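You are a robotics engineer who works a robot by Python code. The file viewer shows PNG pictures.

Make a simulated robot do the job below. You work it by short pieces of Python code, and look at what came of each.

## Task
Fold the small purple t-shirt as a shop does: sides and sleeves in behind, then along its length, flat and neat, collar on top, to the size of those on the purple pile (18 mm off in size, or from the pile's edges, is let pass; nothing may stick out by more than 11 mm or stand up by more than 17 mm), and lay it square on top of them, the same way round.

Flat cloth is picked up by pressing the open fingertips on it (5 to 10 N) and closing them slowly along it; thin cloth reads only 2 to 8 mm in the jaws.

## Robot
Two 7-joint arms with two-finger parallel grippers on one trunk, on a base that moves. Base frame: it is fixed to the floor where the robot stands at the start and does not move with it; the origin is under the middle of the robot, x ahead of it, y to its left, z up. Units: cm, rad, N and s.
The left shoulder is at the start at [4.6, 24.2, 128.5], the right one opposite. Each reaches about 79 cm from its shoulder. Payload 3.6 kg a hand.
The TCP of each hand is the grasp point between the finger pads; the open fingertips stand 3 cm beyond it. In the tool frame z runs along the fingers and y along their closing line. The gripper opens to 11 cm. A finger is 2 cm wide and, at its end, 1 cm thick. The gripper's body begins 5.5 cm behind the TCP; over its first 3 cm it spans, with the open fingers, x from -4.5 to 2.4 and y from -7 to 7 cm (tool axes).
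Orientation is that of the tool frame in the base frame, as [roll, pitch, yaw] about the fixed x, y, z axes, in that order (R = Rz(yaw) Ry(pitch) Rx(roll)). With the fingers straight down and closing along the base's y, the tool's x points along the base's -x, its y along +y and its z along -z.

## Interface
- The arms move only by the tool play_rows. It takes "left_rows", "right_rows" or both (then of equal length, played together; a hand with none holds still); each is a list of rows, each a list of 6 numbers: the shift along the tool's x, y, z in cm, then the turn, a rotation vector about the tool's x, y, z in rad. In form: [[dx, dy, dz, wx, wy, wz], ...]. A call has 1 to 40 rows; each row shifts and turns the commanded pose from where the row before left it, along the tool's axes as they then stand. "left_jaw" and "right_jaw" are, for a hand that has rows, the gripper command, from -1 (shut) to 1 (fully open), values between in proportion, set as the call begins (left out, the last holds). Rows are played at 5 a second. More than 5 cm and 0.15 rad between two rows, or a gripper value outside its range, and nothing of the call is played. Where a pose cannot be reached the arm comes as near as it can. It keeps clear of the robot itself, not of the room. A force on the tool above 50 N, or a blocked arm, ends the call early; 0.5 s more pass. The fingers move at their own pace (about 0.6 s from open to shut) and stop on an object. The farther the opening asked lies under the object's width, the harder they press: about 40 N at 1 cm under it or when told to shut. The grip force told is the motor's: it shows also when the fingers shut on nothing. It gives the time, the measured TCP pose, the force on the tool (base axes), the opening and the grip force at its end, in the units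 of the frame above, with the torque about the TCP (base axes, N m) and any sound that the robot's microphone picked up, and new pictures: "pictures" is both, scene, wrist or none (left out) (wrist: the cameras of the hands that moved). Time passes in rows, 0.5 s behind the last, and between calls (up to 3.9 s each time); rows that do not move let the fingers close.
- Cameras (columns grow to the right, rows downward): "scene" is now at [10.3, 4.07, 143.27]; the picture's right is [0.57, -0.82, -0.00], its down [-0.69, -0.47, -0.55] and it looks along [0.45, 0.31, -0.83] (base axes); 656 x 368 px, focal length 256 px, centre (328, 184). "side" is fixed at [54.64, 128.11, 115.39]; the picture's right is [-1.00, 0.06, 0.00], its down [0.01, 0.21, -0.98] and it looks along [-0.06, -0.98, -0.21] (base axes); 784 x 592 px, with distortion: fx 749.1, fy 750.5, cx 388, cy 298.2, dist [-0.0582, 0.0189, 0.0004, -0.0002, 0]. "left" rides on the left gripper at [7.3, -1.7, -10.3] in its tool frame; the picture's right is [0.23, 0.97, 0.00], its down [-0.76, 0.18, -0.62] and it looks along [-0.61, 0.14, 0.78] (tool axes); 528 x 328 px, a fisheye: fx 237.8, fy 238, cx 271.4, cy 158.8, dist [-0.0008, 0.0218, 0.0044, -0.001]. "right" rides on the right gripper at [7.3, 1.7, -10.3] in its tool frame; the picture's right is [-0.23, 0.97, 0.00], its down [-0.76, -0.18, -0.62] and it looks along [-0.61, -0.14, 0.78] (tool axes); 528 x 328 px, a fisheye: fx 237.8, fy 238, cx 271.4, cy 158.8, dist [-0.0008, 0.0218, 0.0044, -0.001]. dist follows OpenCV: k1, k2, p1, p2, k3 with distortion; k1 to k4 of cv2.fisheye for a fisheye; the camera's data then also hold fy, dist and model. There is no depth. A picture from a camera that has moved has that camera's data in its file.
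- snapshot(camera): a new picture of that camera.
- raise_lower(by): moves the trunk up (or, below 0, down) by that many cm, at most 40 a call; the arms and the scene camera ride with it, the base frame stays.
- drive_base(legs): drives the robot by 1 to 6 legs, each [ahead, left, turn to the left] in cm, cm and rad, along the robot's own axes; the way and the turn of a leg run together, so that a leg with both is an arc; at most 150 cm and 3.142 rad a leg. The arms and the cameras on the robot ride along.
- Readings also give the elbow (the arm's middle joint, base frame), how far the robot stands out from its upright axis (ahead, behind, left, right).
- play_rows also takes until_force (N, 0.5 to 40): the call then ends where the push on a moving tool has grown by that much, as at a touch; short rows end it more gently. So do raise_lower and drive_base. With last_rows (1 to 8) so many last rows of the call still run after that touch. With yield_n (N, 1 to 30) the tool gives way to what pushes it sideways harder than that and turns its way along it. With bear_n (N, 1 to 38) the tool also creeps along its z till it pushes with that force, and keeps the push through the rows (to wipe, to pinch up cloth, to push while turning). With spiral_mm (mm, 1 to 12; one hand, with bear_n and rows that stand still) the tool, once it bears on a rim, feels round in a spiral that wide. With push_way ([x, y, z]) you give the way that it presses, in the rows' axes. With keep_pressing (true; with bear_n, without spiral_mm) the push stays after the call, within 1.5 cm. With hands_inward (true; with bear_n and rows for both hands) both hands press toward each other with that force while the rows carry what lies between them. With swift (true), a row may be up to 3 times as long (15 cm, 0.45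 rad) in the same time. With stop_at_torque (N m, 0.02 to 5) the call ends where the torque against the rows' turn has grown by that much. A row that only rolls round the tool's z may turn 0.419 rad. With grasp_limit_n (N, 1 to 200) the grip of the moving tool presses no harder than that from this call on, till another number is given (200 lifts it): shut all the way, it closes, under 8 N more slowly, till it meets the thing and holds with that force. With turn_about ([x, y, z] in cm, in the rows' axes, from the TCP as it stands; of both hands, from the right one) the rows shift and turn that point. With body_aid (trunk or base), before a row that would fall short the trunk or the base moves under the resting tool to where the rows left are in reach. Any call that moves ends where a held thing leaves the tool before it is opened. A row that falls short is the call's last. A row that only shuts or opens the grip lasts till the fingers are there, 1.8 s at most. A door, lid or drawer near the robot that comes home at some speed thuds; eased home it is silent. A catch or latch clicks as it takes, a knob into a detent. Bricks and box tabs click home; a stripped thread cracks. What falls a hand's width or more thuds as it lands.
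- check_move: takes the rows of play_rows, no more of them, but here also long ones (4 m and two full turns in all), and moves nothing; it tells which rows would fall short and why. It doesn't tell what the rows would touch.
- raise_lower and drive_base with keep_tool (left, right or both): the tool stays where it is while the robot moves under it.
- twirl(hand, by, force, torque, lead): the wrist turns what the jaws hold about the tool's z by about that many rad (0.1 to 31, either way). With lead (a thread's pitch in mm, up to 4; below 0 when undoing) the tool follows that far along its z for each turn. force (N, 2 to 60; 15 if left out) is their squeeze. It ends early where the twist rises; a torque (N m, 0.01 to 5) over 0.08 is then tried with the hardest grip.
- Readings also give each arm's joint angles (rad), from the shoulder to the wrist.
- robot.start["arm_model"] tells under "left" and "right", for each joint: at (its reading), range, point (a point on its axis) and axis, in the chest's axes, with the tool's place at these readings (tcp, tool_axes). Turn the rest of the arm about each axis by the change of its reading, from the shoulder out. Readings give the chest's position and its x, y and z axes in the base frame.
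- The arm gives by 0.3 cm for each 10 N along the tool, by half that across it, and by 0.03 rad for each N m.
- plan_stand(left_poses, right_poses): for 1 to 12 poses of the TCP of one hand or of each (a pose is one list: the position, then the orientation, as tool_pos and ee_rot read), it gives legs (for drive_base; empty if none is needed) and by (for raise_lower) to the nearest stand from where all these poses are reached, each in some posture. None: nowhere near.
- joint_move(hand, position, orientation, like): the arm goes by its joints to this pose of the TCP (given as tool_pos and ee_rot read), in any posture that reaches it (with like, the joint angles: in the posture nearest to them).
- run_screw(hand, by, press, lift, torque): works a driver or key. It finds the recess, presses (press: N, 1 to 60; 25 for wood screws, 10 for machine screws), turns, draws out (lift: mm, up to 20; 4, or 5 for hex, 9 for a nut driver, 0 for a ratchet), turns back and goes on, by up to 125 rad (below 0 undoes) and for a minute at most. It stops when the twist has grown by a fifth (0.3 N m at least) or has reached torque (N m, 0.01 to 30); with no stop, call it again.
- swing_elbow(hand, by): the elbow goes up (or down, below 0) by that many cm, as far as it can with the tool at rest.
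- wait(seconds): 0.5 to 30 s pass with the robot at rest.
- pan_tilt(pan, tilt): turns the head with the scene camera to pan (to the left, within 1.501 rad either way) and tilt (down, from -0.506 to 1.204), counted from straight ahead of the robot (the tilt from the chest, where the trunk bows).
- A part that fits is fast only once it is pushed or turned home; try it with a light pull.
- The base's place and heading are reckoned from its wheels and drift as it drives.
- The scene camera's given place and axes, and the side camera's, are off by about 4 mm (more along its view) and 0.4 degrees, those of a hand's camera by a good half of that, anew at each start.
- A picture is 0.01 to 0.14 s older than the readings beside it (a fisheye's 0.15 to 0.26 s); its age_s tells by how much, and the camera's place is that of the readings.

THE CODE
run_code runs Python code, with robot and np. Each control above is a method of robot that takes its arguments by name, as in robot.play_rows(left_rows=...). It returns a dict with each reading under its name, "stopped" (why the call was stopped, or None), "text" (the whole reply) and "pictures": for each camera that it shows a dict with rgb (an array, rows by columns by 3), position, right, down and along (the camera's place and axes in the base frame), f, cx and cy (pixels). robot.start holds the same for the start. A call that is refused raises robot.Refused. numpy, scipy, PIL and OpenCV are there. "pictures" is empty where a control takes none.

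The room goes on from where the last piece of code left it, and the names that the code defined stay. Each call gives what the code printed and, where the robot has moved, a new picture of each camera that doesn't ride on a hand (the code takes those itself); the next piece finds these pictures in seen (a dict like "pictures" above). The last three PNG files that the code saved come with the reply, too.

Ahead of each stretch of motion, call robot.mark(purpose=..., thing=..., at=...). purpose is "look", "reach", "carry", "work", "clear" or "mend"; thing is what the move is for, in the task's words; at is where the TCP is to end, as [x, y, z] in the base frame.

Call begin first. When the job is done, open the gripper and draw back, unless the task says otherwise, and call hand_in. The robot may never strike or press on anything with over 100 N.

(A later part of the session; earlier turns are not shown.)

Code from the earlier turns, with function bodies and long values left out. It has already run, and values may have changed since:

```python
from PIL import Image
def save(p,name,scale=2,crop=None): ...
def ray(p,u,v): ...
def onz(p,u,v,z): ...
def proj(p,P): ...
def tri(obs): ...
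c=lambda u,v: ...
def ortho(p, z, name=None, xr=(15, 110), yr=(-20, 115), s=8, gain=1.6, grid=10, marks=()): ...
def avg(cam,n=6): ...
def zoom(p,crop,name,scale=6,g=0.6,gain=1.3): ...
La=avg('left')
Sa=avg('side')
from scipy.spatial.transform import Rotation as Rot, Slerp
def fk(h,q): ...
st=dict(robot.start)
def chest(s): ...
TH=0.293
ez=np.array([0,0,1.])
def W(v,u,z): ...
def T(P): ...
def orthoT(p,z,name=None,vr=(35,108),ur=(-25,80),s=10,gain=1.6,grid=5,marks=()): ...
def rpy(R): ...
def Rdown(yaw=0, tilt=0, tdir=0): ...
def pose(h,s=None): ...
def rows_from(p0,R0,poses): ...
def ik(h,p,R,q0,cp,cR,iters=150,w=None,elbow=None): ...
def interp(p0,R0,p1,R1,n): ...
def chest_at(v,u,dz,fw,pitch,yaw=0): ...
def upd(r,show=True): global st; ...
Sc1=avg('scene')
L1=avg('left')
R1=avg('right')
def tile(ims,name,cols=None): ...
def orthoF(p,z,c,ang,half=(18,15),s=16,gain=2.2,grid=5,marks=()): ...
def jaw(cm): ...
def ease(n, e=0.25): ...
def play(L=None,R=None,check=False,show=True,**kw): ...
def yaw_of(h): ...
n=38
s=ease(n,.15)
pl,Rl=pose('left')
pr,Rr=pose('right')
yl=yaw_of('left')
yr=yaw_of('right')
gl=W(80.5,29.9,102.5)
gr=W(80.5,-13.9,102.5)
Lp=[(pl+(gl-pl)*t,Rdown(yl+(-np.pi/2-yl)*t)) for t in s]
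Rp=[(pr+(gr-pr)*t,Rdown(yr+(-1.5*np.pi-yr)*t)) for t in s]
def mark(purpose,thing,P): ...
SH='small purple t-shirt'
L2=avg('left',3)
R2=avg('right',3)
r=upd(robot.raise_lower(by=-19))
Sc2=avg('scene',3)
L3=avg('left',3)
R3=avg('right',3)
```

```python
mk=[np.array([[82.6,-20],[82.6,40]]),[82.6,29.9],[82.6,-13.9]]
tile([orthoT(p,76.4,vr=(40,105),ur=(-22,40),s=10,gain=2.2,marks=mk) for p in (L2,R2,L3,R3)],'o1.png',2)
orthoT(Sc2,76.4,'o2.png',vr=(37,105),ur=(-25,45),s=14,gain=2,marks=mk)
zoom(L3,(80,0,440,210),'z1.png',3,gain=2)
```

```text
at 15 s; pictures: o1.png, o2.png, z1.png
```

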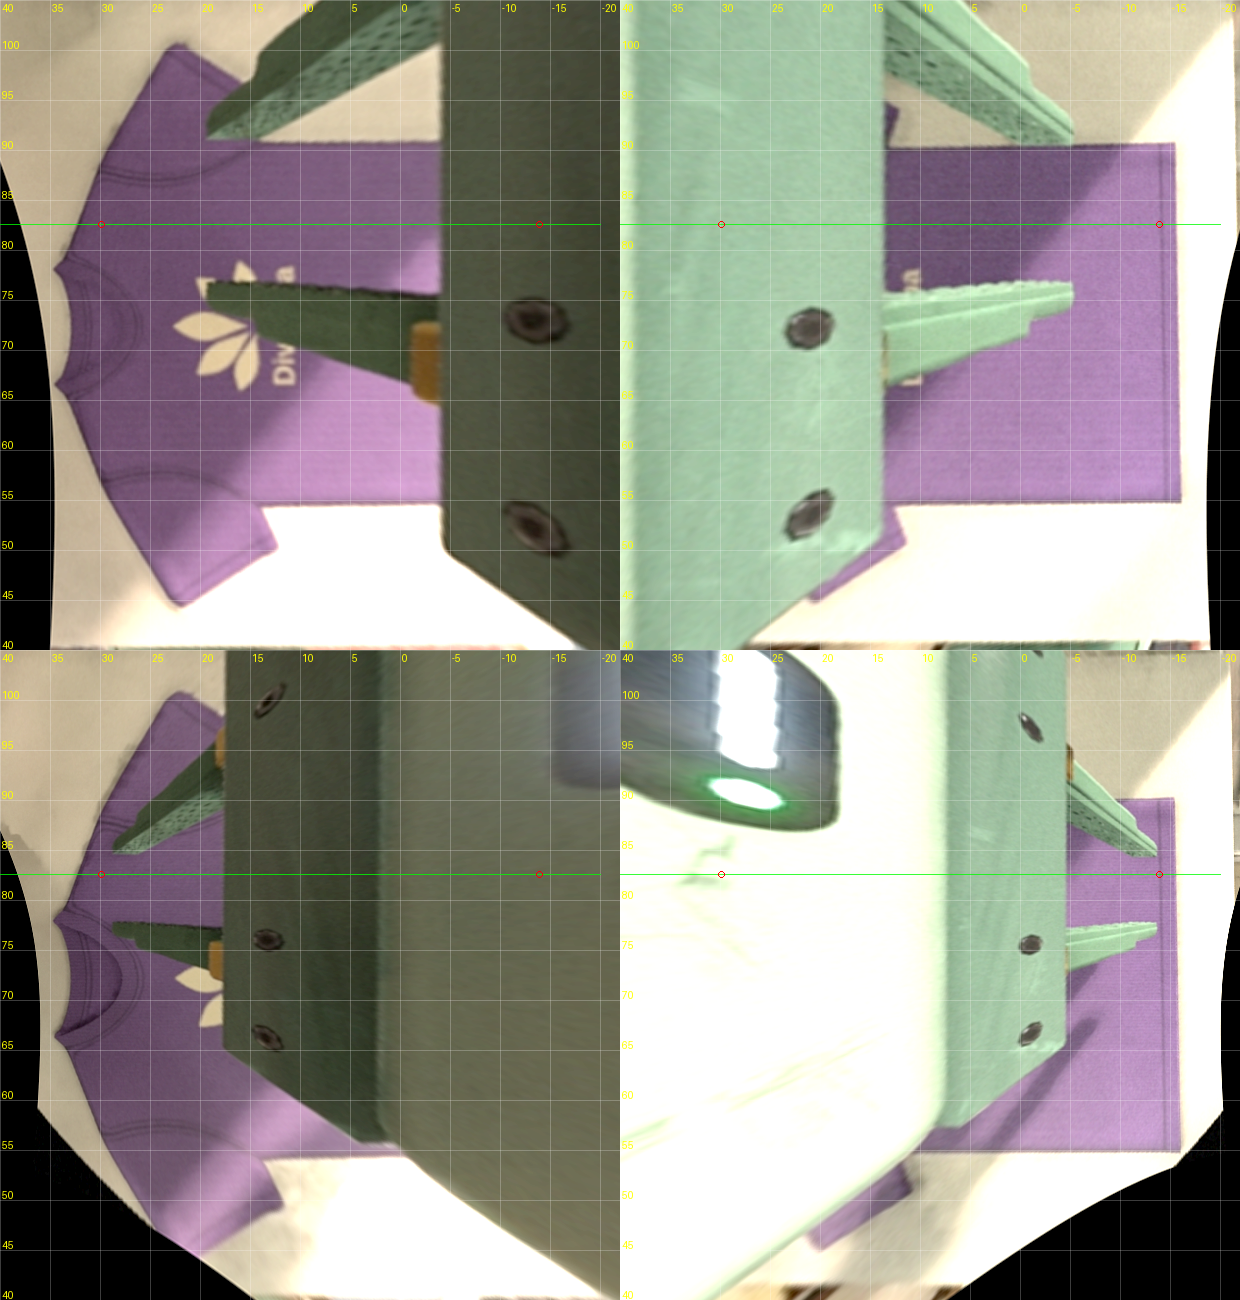

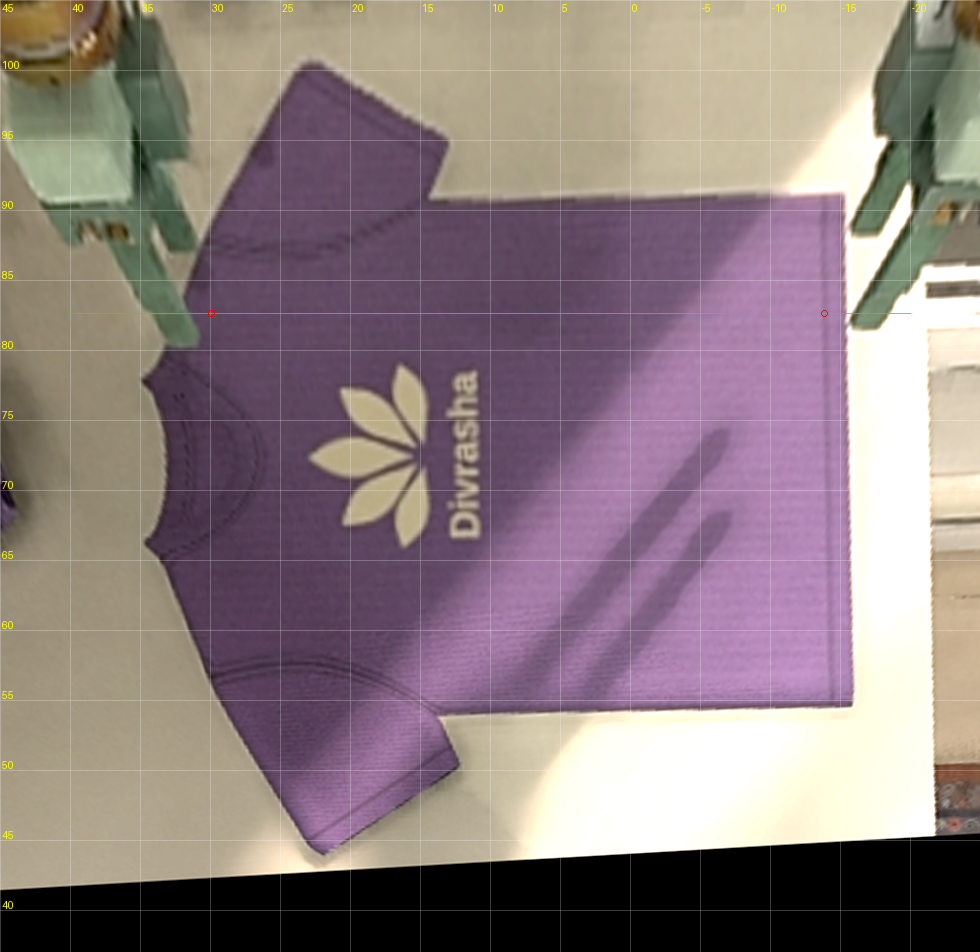

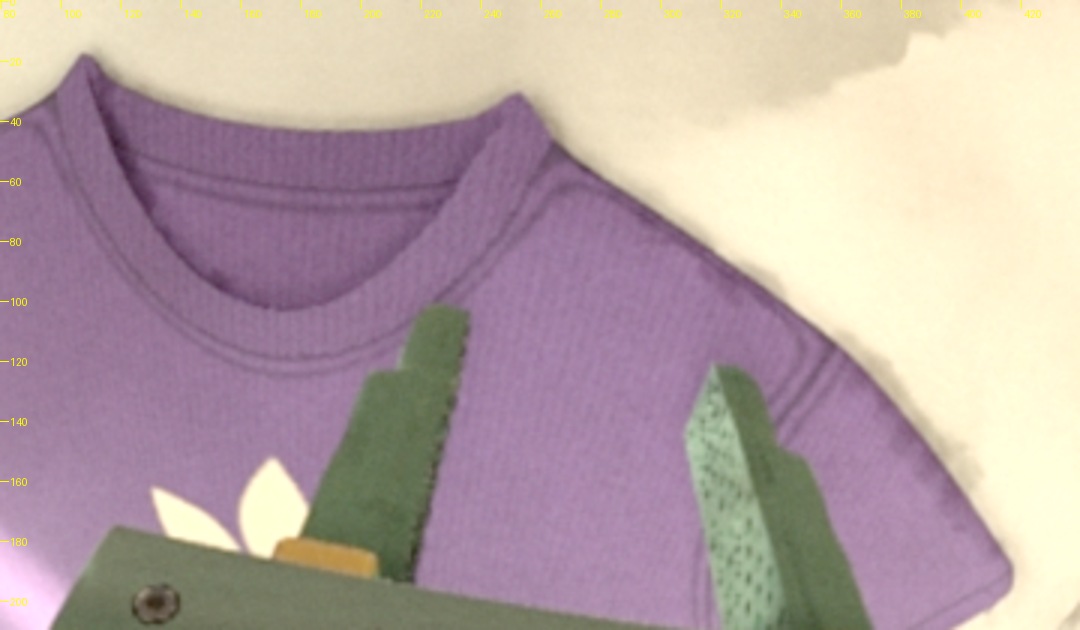

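```python
def line(h,P,R,n,e=.3):
    p0,R0=pose(h);sl=Slerp([0,1],Rot.from_matrix([R0,R]))
    return [(p0+(P-p0)*t,sl(min(1,t)).as_matrix()) for t in ease(n,e)]
Z=lambda n:[[0,0,0,0,0,0]]*n
r=play(line('left',W(82.3,29.8,80.3),Rdown(-np.pi/2),5),line('right',W(82.5,-14.1,80.3),Rdown(np.pi/2),5))
r=upd(robot.play_rows(left_rows=Z(8),right_rows=Z(8),bear_n=7));print(r['text'])
def hands(name='l.png',n=2,g=.75,gain=1.3,scale=1.5):
    global Lc,Rc
    Lc=avg('left',n);Rc=avg('right',n)
    ims=[Image.fromarray((255*np.clip((p['rgb']/255)**g*gain,0,1)).astype(np.uint8)).crop((0,0,528,250)).resize((int(528*scale),int(250*scale)),Image.LANCZOS) for p in(Lc,Rc)]
    tile(ims,name,1)
hands(scale=2)
```

```text
t 16.9 stopped None
left T [82.3  29.77 80.27] rot [-3.14, -0.002, 1.864] F [-1.1, 0.5, 1.2] gap 4.99 0.1 q [1.265, 0.321, -0.808, 1.098, 1.621, -2.208, -0.3]
right T [ 82.5  -14.11  80.24] rot [3.138, 0.0, -1.281] F [-0.9, 0.0, -0.8] gap 4.97 0.0 q [1.545, 0.517, -1.422, 1.114, -2.34, 1.787, 1.613]
t 18.9 stopped None
left T [82.27 29.8  79.55] rot [3.14, 0.0, 1.864] F [-1.2, 0.8, 7.9] gap 4.99 0.0 q [1.255, 0.318, -0.808, 1.086, 1.593, -2.176, -0.326]
right T [ 82.51 -14.1   79.29] rot [-3.141, 0.0, -1.281] F [0.2, 0.6, 5.8] gap 4.97 0.0 q [1.525, 0.508, -1.419, 1.096, -2.344, 1.763, 1.614]
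time_s: 18.9
left_tool_pos: [70.16, 52.29, 79.55]
left_ee_rot: [3.14, 0.0, 1.864]
left_force: [-1.2, 0.8, 7.9]
left_mean force: [-0.81, 0.51, 3.01]
left_ft_torque: [-0.04, -0.16, 0.01]
left_finger_gap: 4.99
left_grasp_force: 0.0
left_joint angles: [1.255, 0.318, -0.808, 1.086, 1.593, -2.176, -0.326]
left_elbow: [41.59, 55.6, 94.9]
right_tool_pos: [83.07, 10.33, 79.29]
right_ee_rot: [-3.141, 0.0, -1.281]
right_force: [0.2, 0.6, 5.8]
right_mean force: [-1.05, -0.17, 3.92]
right_ft_torque: [-0.04, -0.15, 0.0]
right_finger_gap: 4.97
right_grasp_force: 0.0
right_joint angles: [1.525, 0.508, -1.419, 1.096, -2.344, 1.763, 1.614]
right_elbow: [62.71, -9.91, 101.49]
left joints allow a turn about the tool's z of: [2.618, -3.316]
right joints allow a turn about the tool's z of: [1.571, -4.712]
trunk travel left (down, up): [-21.0, 55.3]
robot x, y, heading: [15.13, 13.97, 0.3]
stands out: [70.0, 32.0, 40.0, 44.0]
chest position: [23.54, 16.6, 110.15]
chest axes: [[0.9275, 0.2869, -0.2397], [-0.2955, 0.9553, 0.0], [0.229, 0.0708, 0.9709]]
head pan, tilt: [0.051, 0.852]
at 19 s; pictures: scene, side, l.png
```

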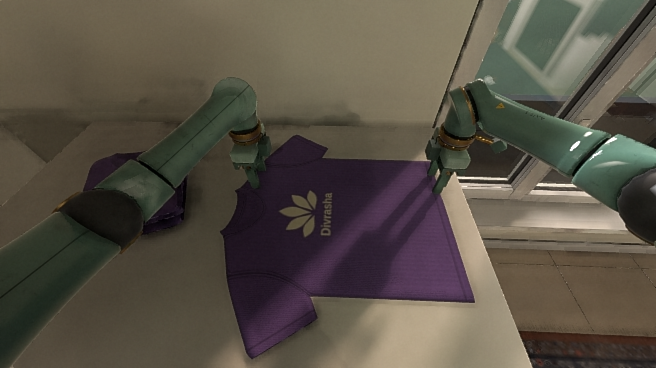

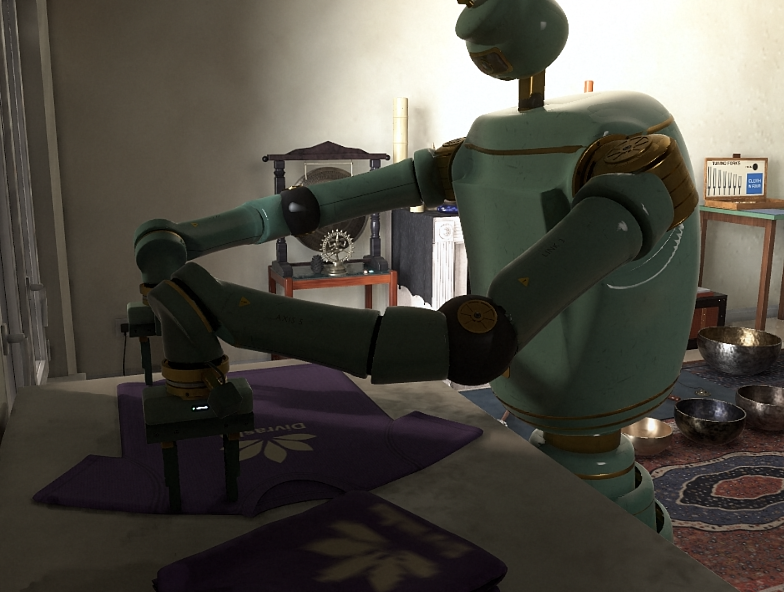

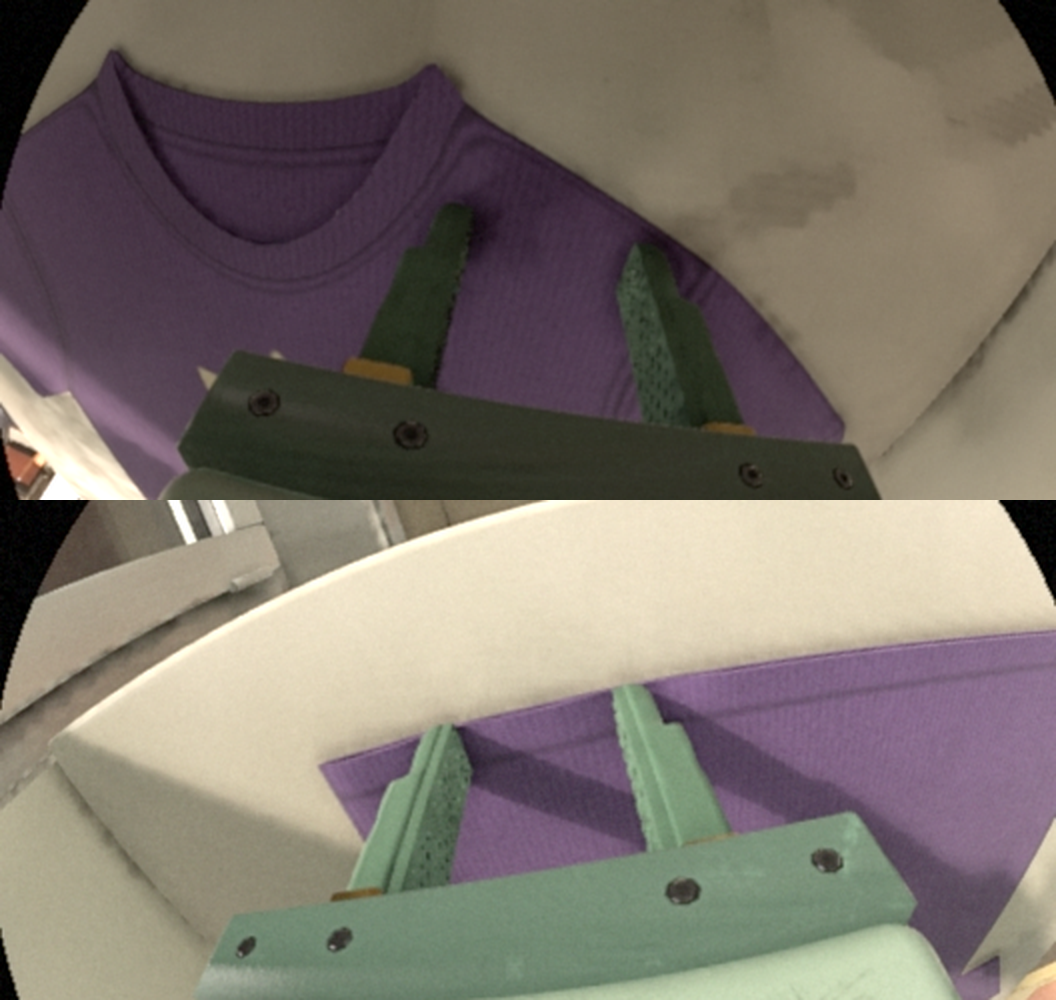

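```python
r=upd(robot.play_rows(left_rows=Z(7),right_rows=Z(7),bear_n=7,left_jaw=-1,right_jaw=-1,grasp_limit_n=25))
hands(scale=2)
```

```text
t 22.4 stopped None
left T [82.31 29.75 79.56] rot [-3.134, 0.005, 1.864] F [-1.0, 0.2, 5.9] gap 0.41 25.2 q [1.26, 0.314, -0.806, 1.073, 1.602, -2.18, -0.33]
right T [ 82.52 -14.05  79.27] rot [-3.136, 0.002, -1.274] F [-0.3, -0.6, 8.0] gap 0.46 25.6 q [1.524, 0.511, -1.419, 1.103, -2.344, 1.758, 1.616]
at 22 s; pictures: scene, side, l.png
```

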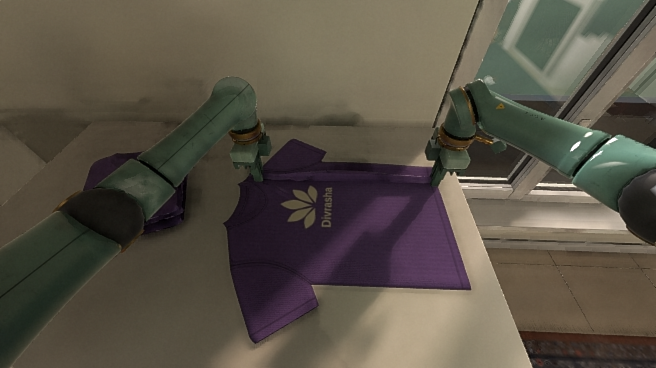

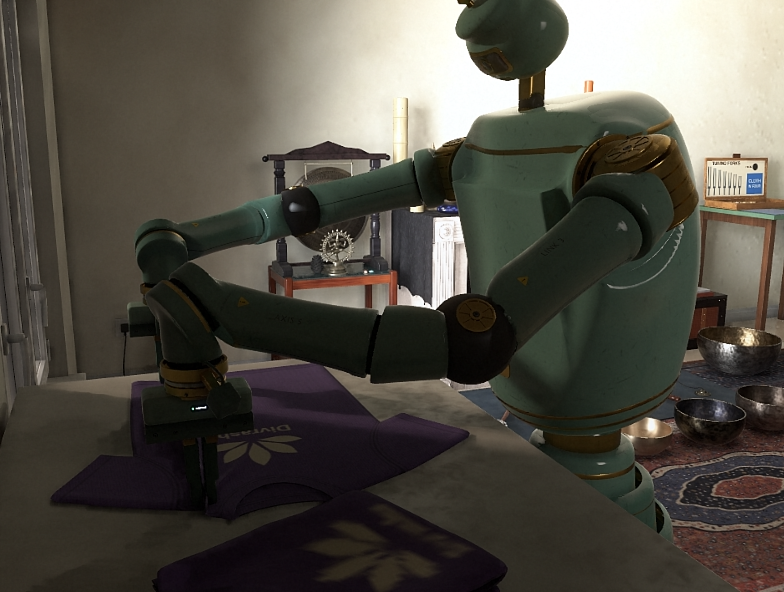

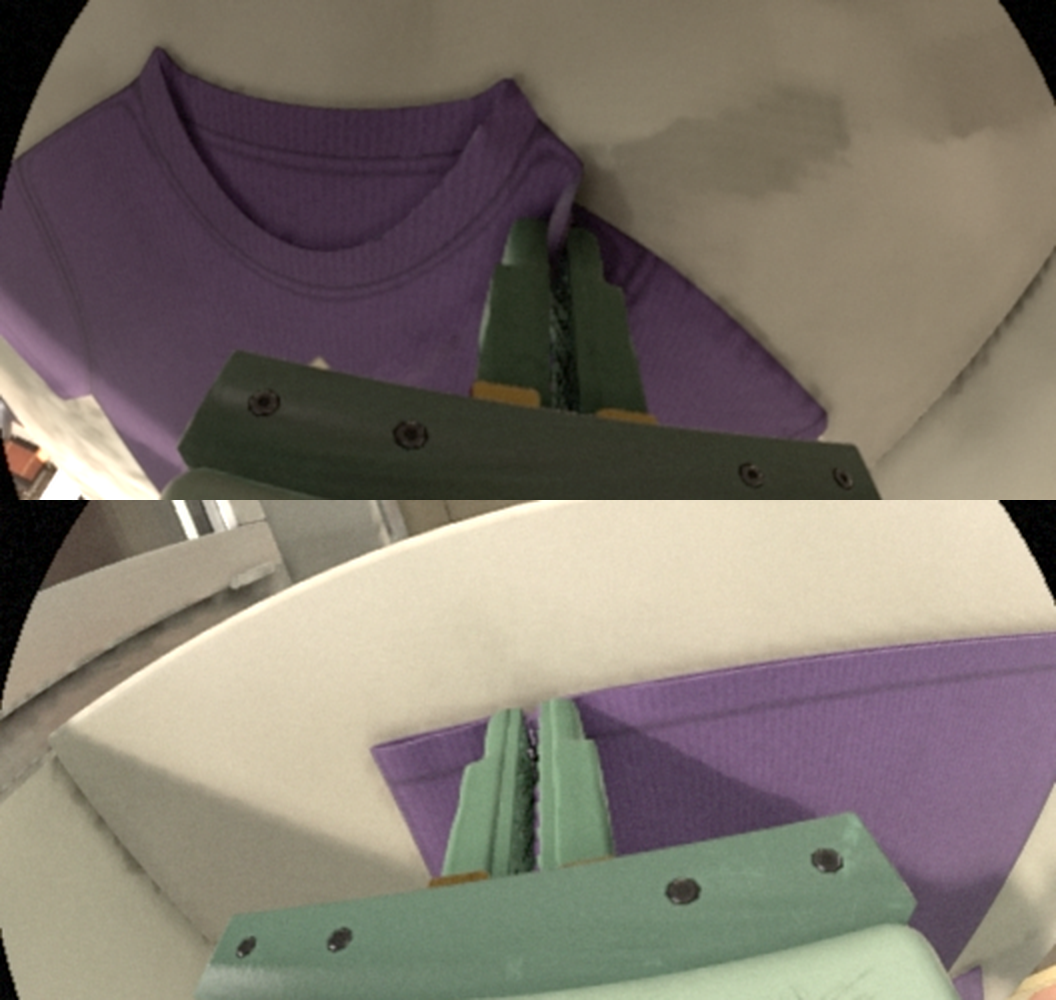

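```python
UL,UR=29.85,-14.15
def tippose(h,v,u,z,tilt,yaw=None):
    R=Rdown((-np.pi/2 if h=='left' else np.pi/2) if yaw is None else yaw,tilt)
    return W(v,u,z)-3*R[:,2],R
ZL,ZR=76.55,76.3   # fingertip heights as told when pressing on the flat shirt
def both(path):
    return [tippose('left',v-.1,UL,ZL+h,t) for v,h,t in path],[tippose('right',v+.1,UR,ZR+h,t) for v,h,t in path]
def seg(a,b,n,e=.3): a=np.array(a,float);b=np.array(b,float);return [a+(b-a)*t for t in ease(n,e)]
full=seg((82.4,0,0),(80.5,10,0.05),2,0)+seg((80.5,10,.05),(74,38,.35),5,0)+seg((74,38,.35),(55,18,0),5,0)+seg((55,18,0),(72,1,-.5),5,0)
r=play(*both(full),check=True)
mark('work',SH,W(74,UL,117))
r=play(*both(seg((82.4,0,0),(80.5,10,0.05),8)))
hands(scale=2)
```

```text
check: every row is in reach
t 25.1 stopped None
left T [80.2  29.87 89.25] rot [3.093, -0.003, 1.866] F [-1.0, -0.2, 1.0] gap 0.41 24.6 q [1.388, 0.454, -0.885, 1.368, 1.967, -2.435, 0.035]
right T [ 80.49 -14.17  88.87] rot [-3.095, 0.002, -1.279] F [-1.2, 0.0, -0.9] gap 0.46 26.2 q [1.688, 0.641, -1.422, 1.375, -2.342, 1.934, 1.676]
at 25 s; pictures: scene, side, l.png
```

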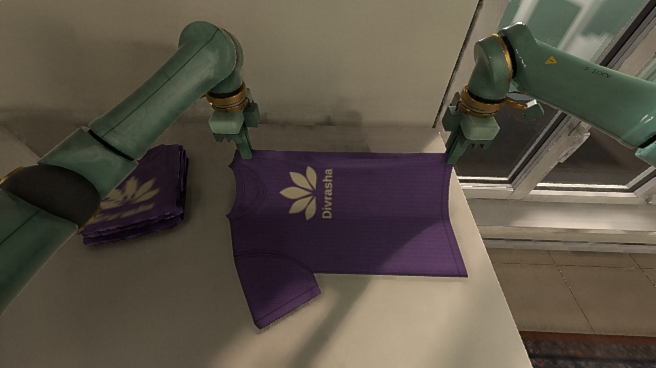

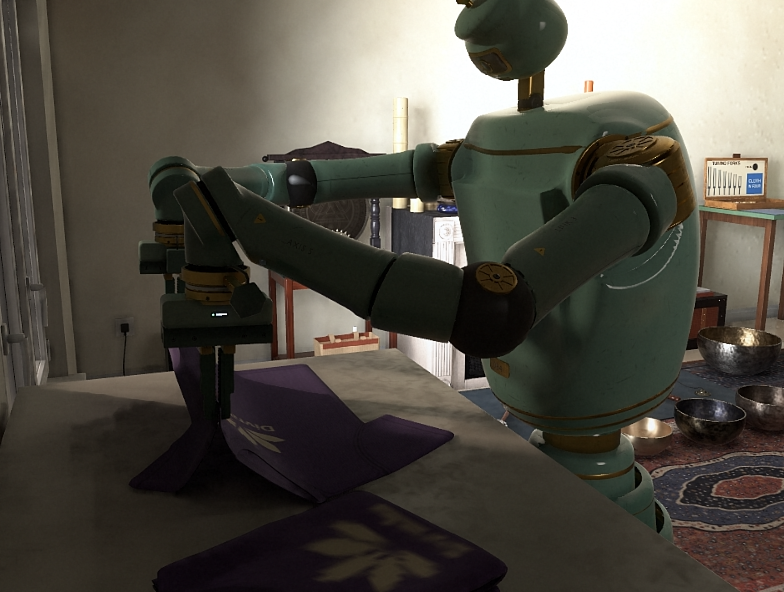

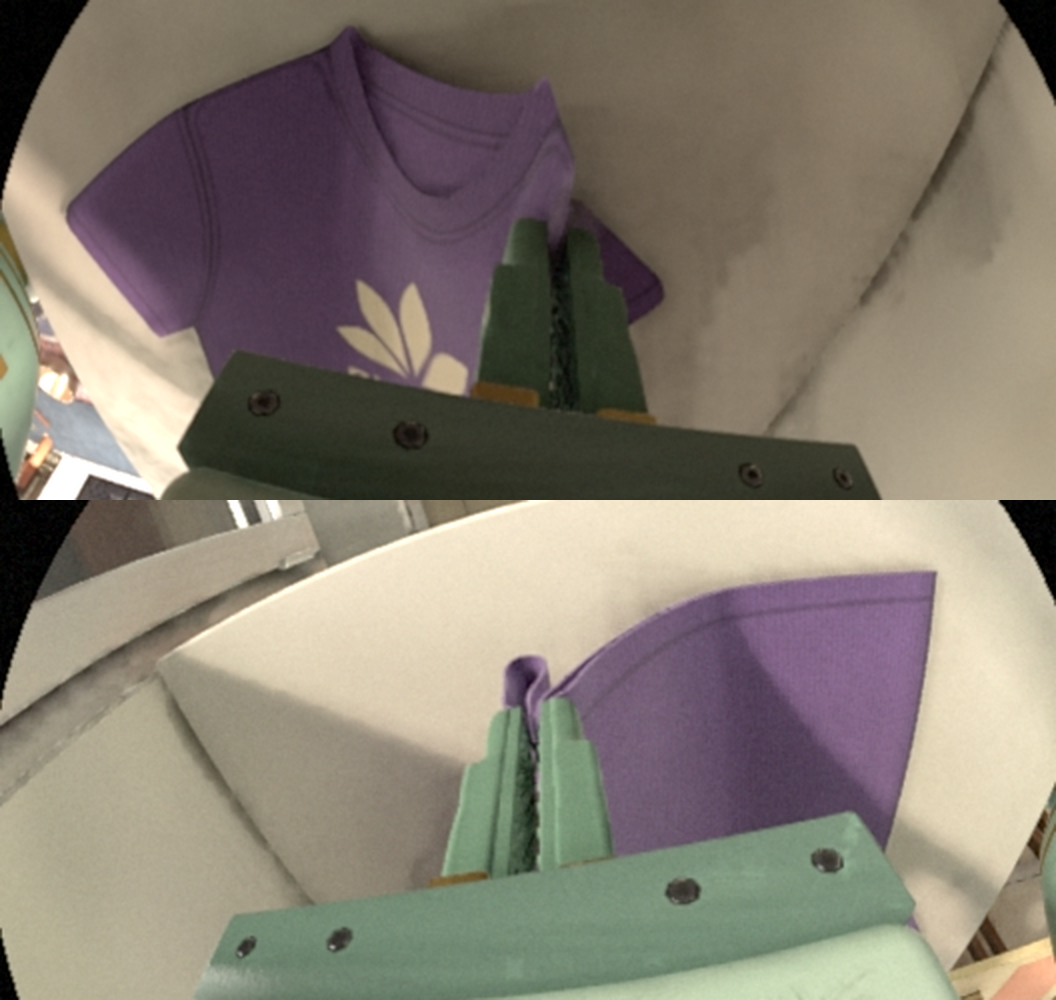

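```python
Rc=avg('right',6);zoom(Rc,(230,55,320,135),'z1.png',11,g=.8,gain=1.3)
Sd=avg('side',4);zoom(Sd,(100,320,470,520),'z2.png',3,gain=1.9)
```

```text
at 25 s; pictures: z1.png, z2.png
```

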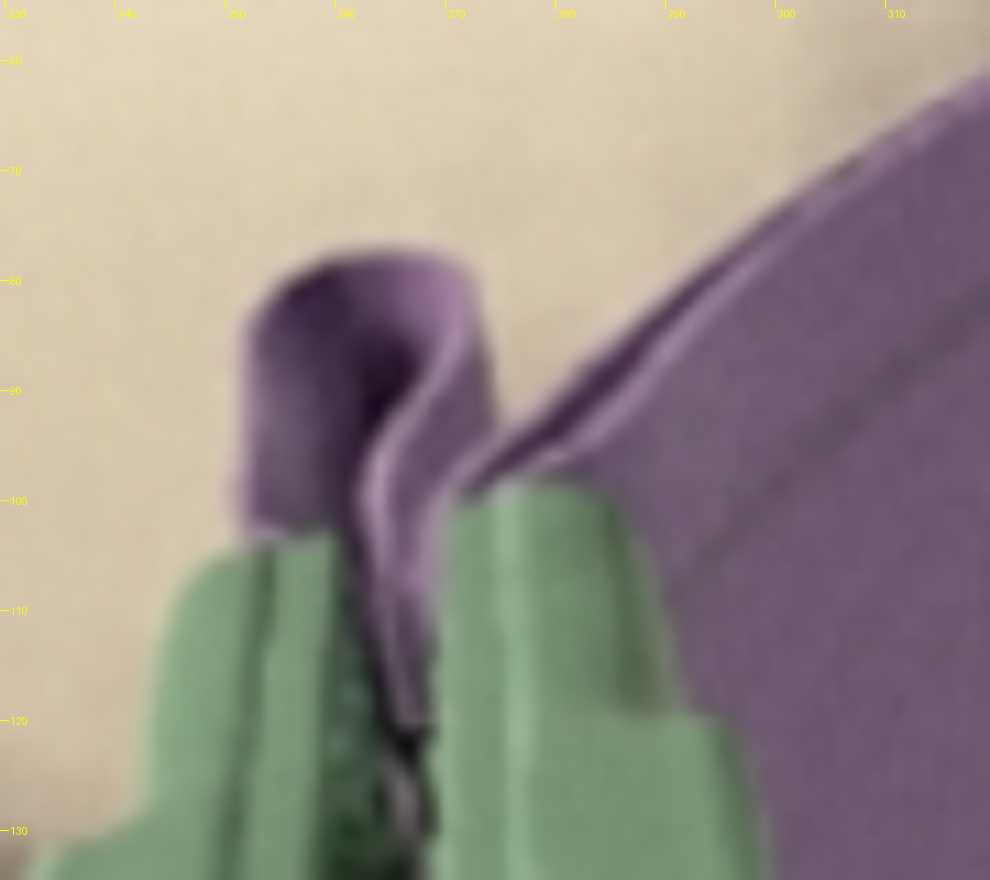

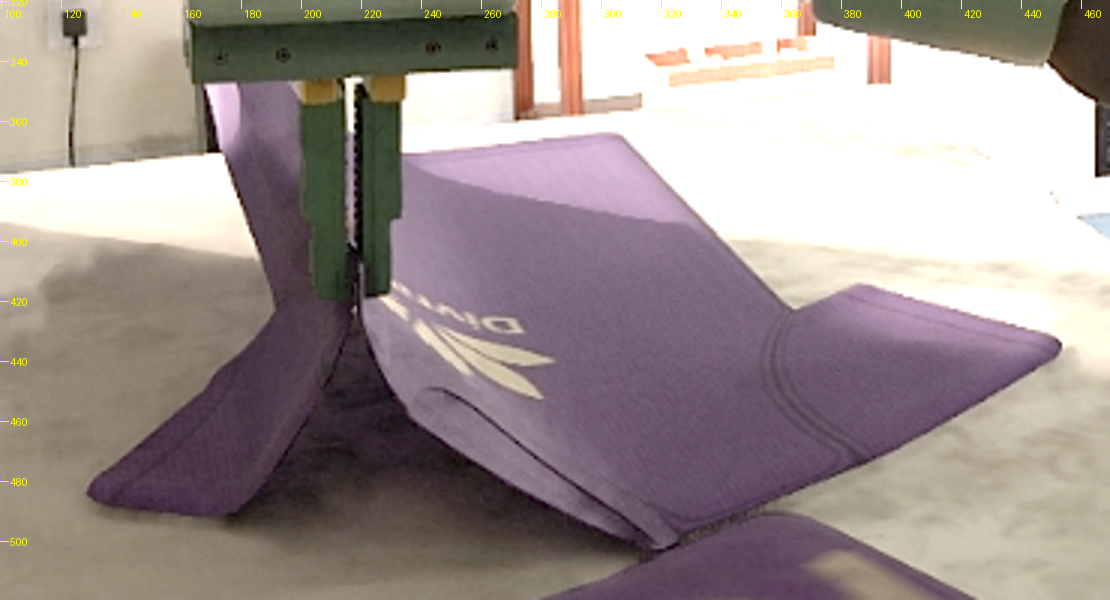

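```python
r=play(*both(seg((80.5,10,.05),(74.5,38,.3),20)))
hands(scale=2)
Sd=avg('side',3);zoom(Sd,(100,100,500,540),'z2.png',2,gain=1.7);print(st['left_elbow'],st['right_elbow'])
```

```text
t 29.5 stopped None
left T [ 73.46  29.87 117.45] rot [2.84, -0.002, 1.866] F [-1.5, 0.3, 1.3] gap 0.38 24.7 q [2.238, 0.651, -1.318, 1.567, 2.606, -2.433, 0.302]
right T [ 73.72 -13.94 117.18] rot [-2.843, -0.005, -1.279] F [-1.4, 0.2, -1.4] gap 0.46 25.7 q [2.293, 0.726, -1.41, 1.58, -2.311, 2.354, 1.585]
[36.19, 63.19, 120.7] [59.29, -17.11, 121.19]
at 30 s; pictures: scene, side, l.png, z2.png
```

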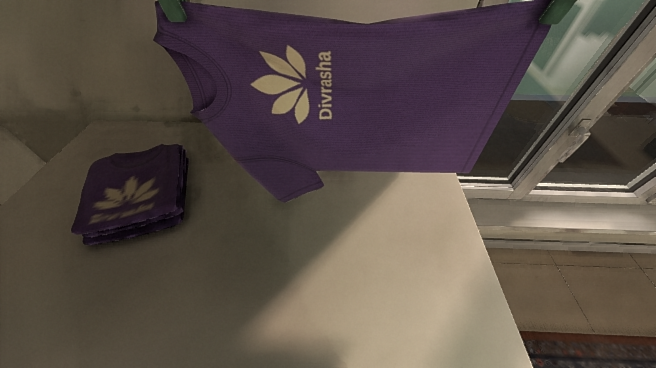

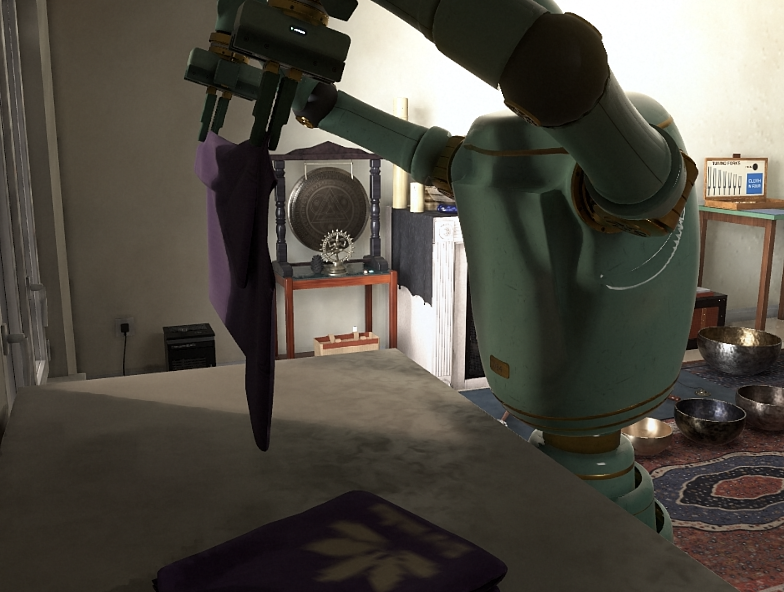

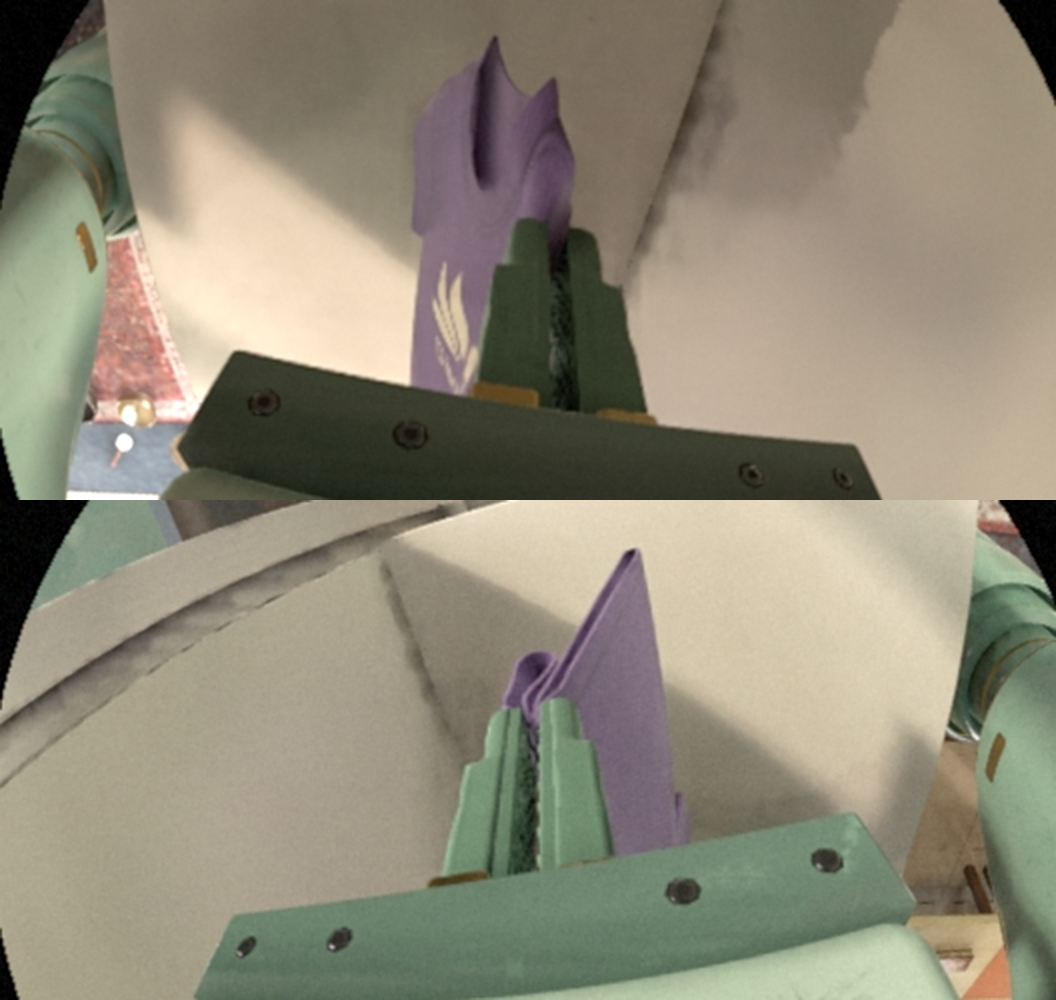

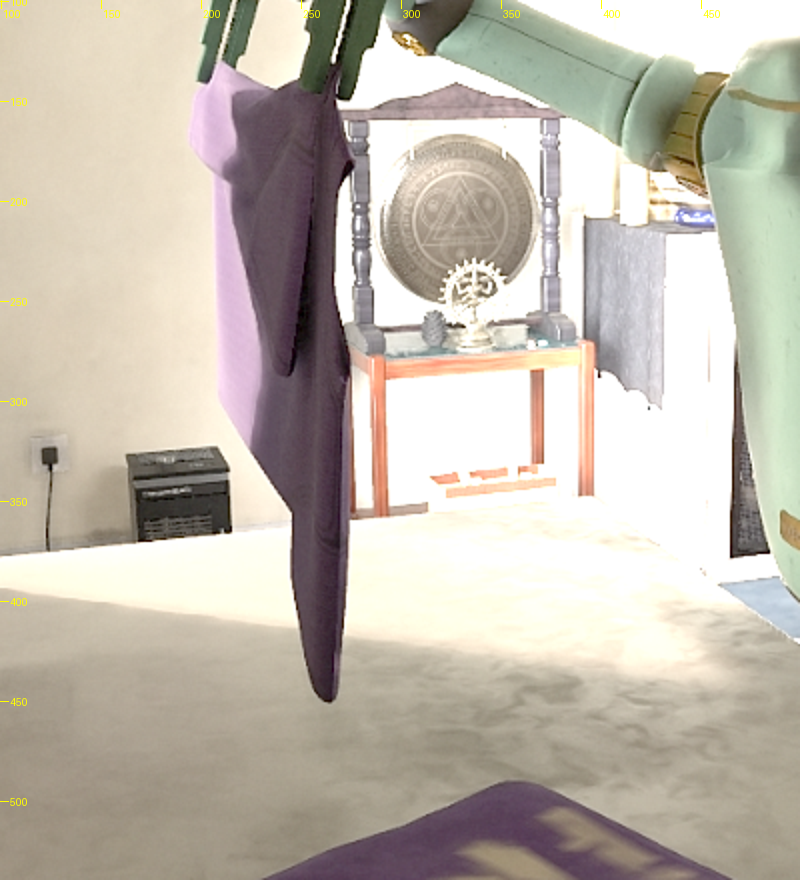

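```python
Sc3=avg('scene',6);zoom(Sc3,(130,0,590,220),'z1.png',3,gain=1.6)
def triT(obs):
    X,e=tri(obs);return T(X).round(2),e
print('sleeve tip',triT([(Sc3,284,202),(Sd,264,450)]))
print('hem corner',triT([(Sc3,470,172),(Sd,209,297),(Rc,319,24.5)]))
print('neck low',triT([(Sc3,191,110),(Lc,247,19)]))
tile([orthoF(p,82,(56,76),0.7,gain=g) for p,g in((Sc3,2.8),(Sc1,2.8))],'o1.png',2)
print(robot.wait.__doc__)
```

```text
sleeve tip (array([73.77, 21.66, 77.99]), [0.04, 0.04])
hem corner (array([ 74.61, -15.95,  89.39]), [0.25, 0.5, 0.41])
neck low (array([ 74.7 ,  34.41, 100.93]), [0.0, 0.0])
None
at 30 s; pictures: z1.png, o1.png
```

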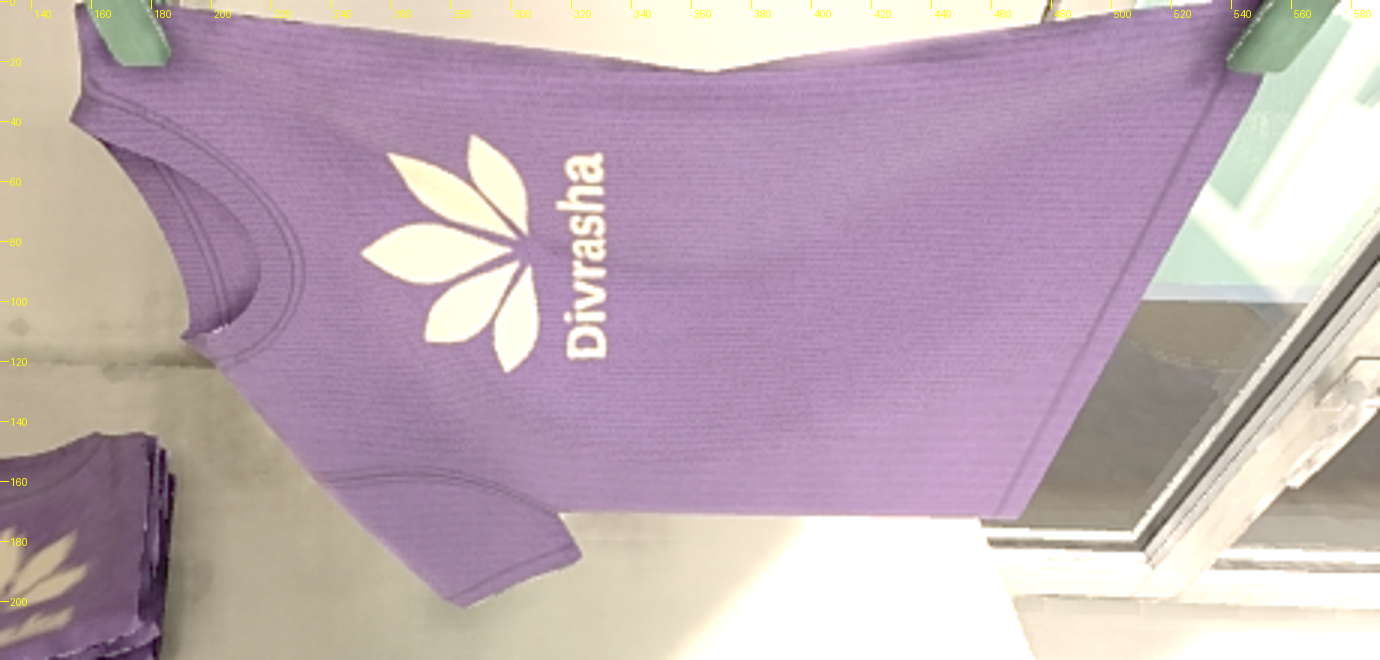

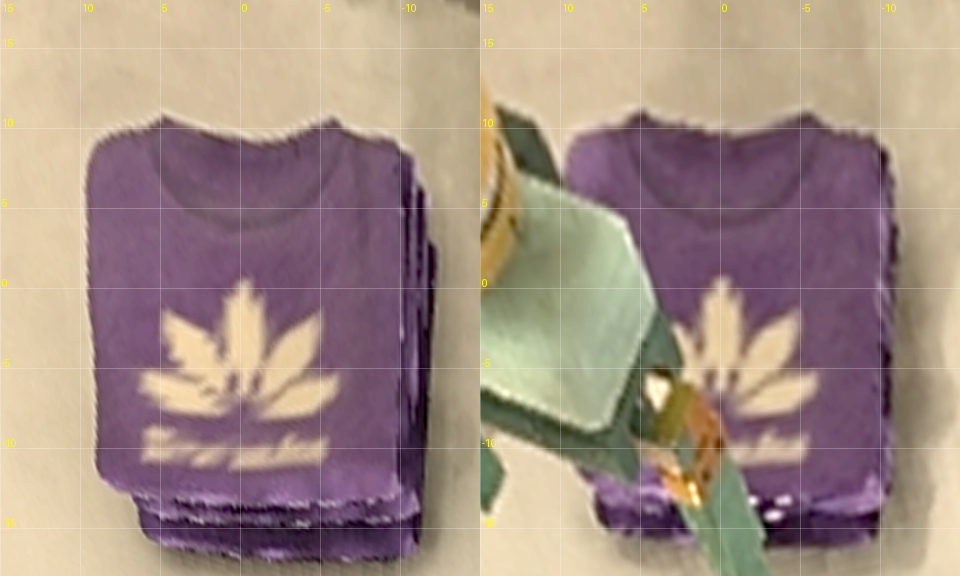

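```python
def both(path):
    return [tippose('left',v-.1,UL+w/2,ZL+h,t) for v,h,t,w in path],[tippose('right',v+.1,UR-w/2,ZR+h,t) for v,h,t,w in path]
def poly(pts,n,e=.2):
    pts=np.array(pts,float);d=np.r_[0,np.cumsum(np.linalg.norm(np.diff(pts[:,:2],axis=0),axis=1)+1e-6)];d/=d[-1]
    return [np.array([np.interp(t,d,pts[:,k]) for k in range(pts.shape[1])]) for t in ease(n,e)]
path=poly([(74.5,38,.3,-.15),(72.8,36.3,.28,.4),(69.5,33.5,.25,.5),(54.3,18.5,.05,.5)],24)
mark('work',SH,W(54.3,UL,98))
r=play(*both(path))
hands(scale=2)
Sd=avg('side',3);zoom(Sd,(200,250,560,520),'z2.png',3,gain=1.7);print(T(st['left_elbow']),T(st['right_elbow']))
Sc=avg('scene',3);save(Sc,'scene.png',2)
```

```text
t 35.3 stopped None
left T [54.1  30.18 97.97] rot [3.085, 0.007, 1.86] F [-0.3, -0.3, 1.2] gap 0.38 24.1 q [1.941, 1.018, -1.386, 2.48, 2.492, -2.075, 0.604]
right T [ 54.27 -14.43  97.8 ] rot [-3.088, -0.002, -1.278] F [-1.1, 0.7, -1.1] gap 0.43 25.7 q [1.778, 1.107, -1.211, 2.492, -2.159, 2.215, 2.189]
[ 47.60511566  58.43063463 112.09      ] [ 46.0167773  -41.66658502 109.59      ]
at 36 s; pictures: scene, side, l.png, z2.png, scene.png
```

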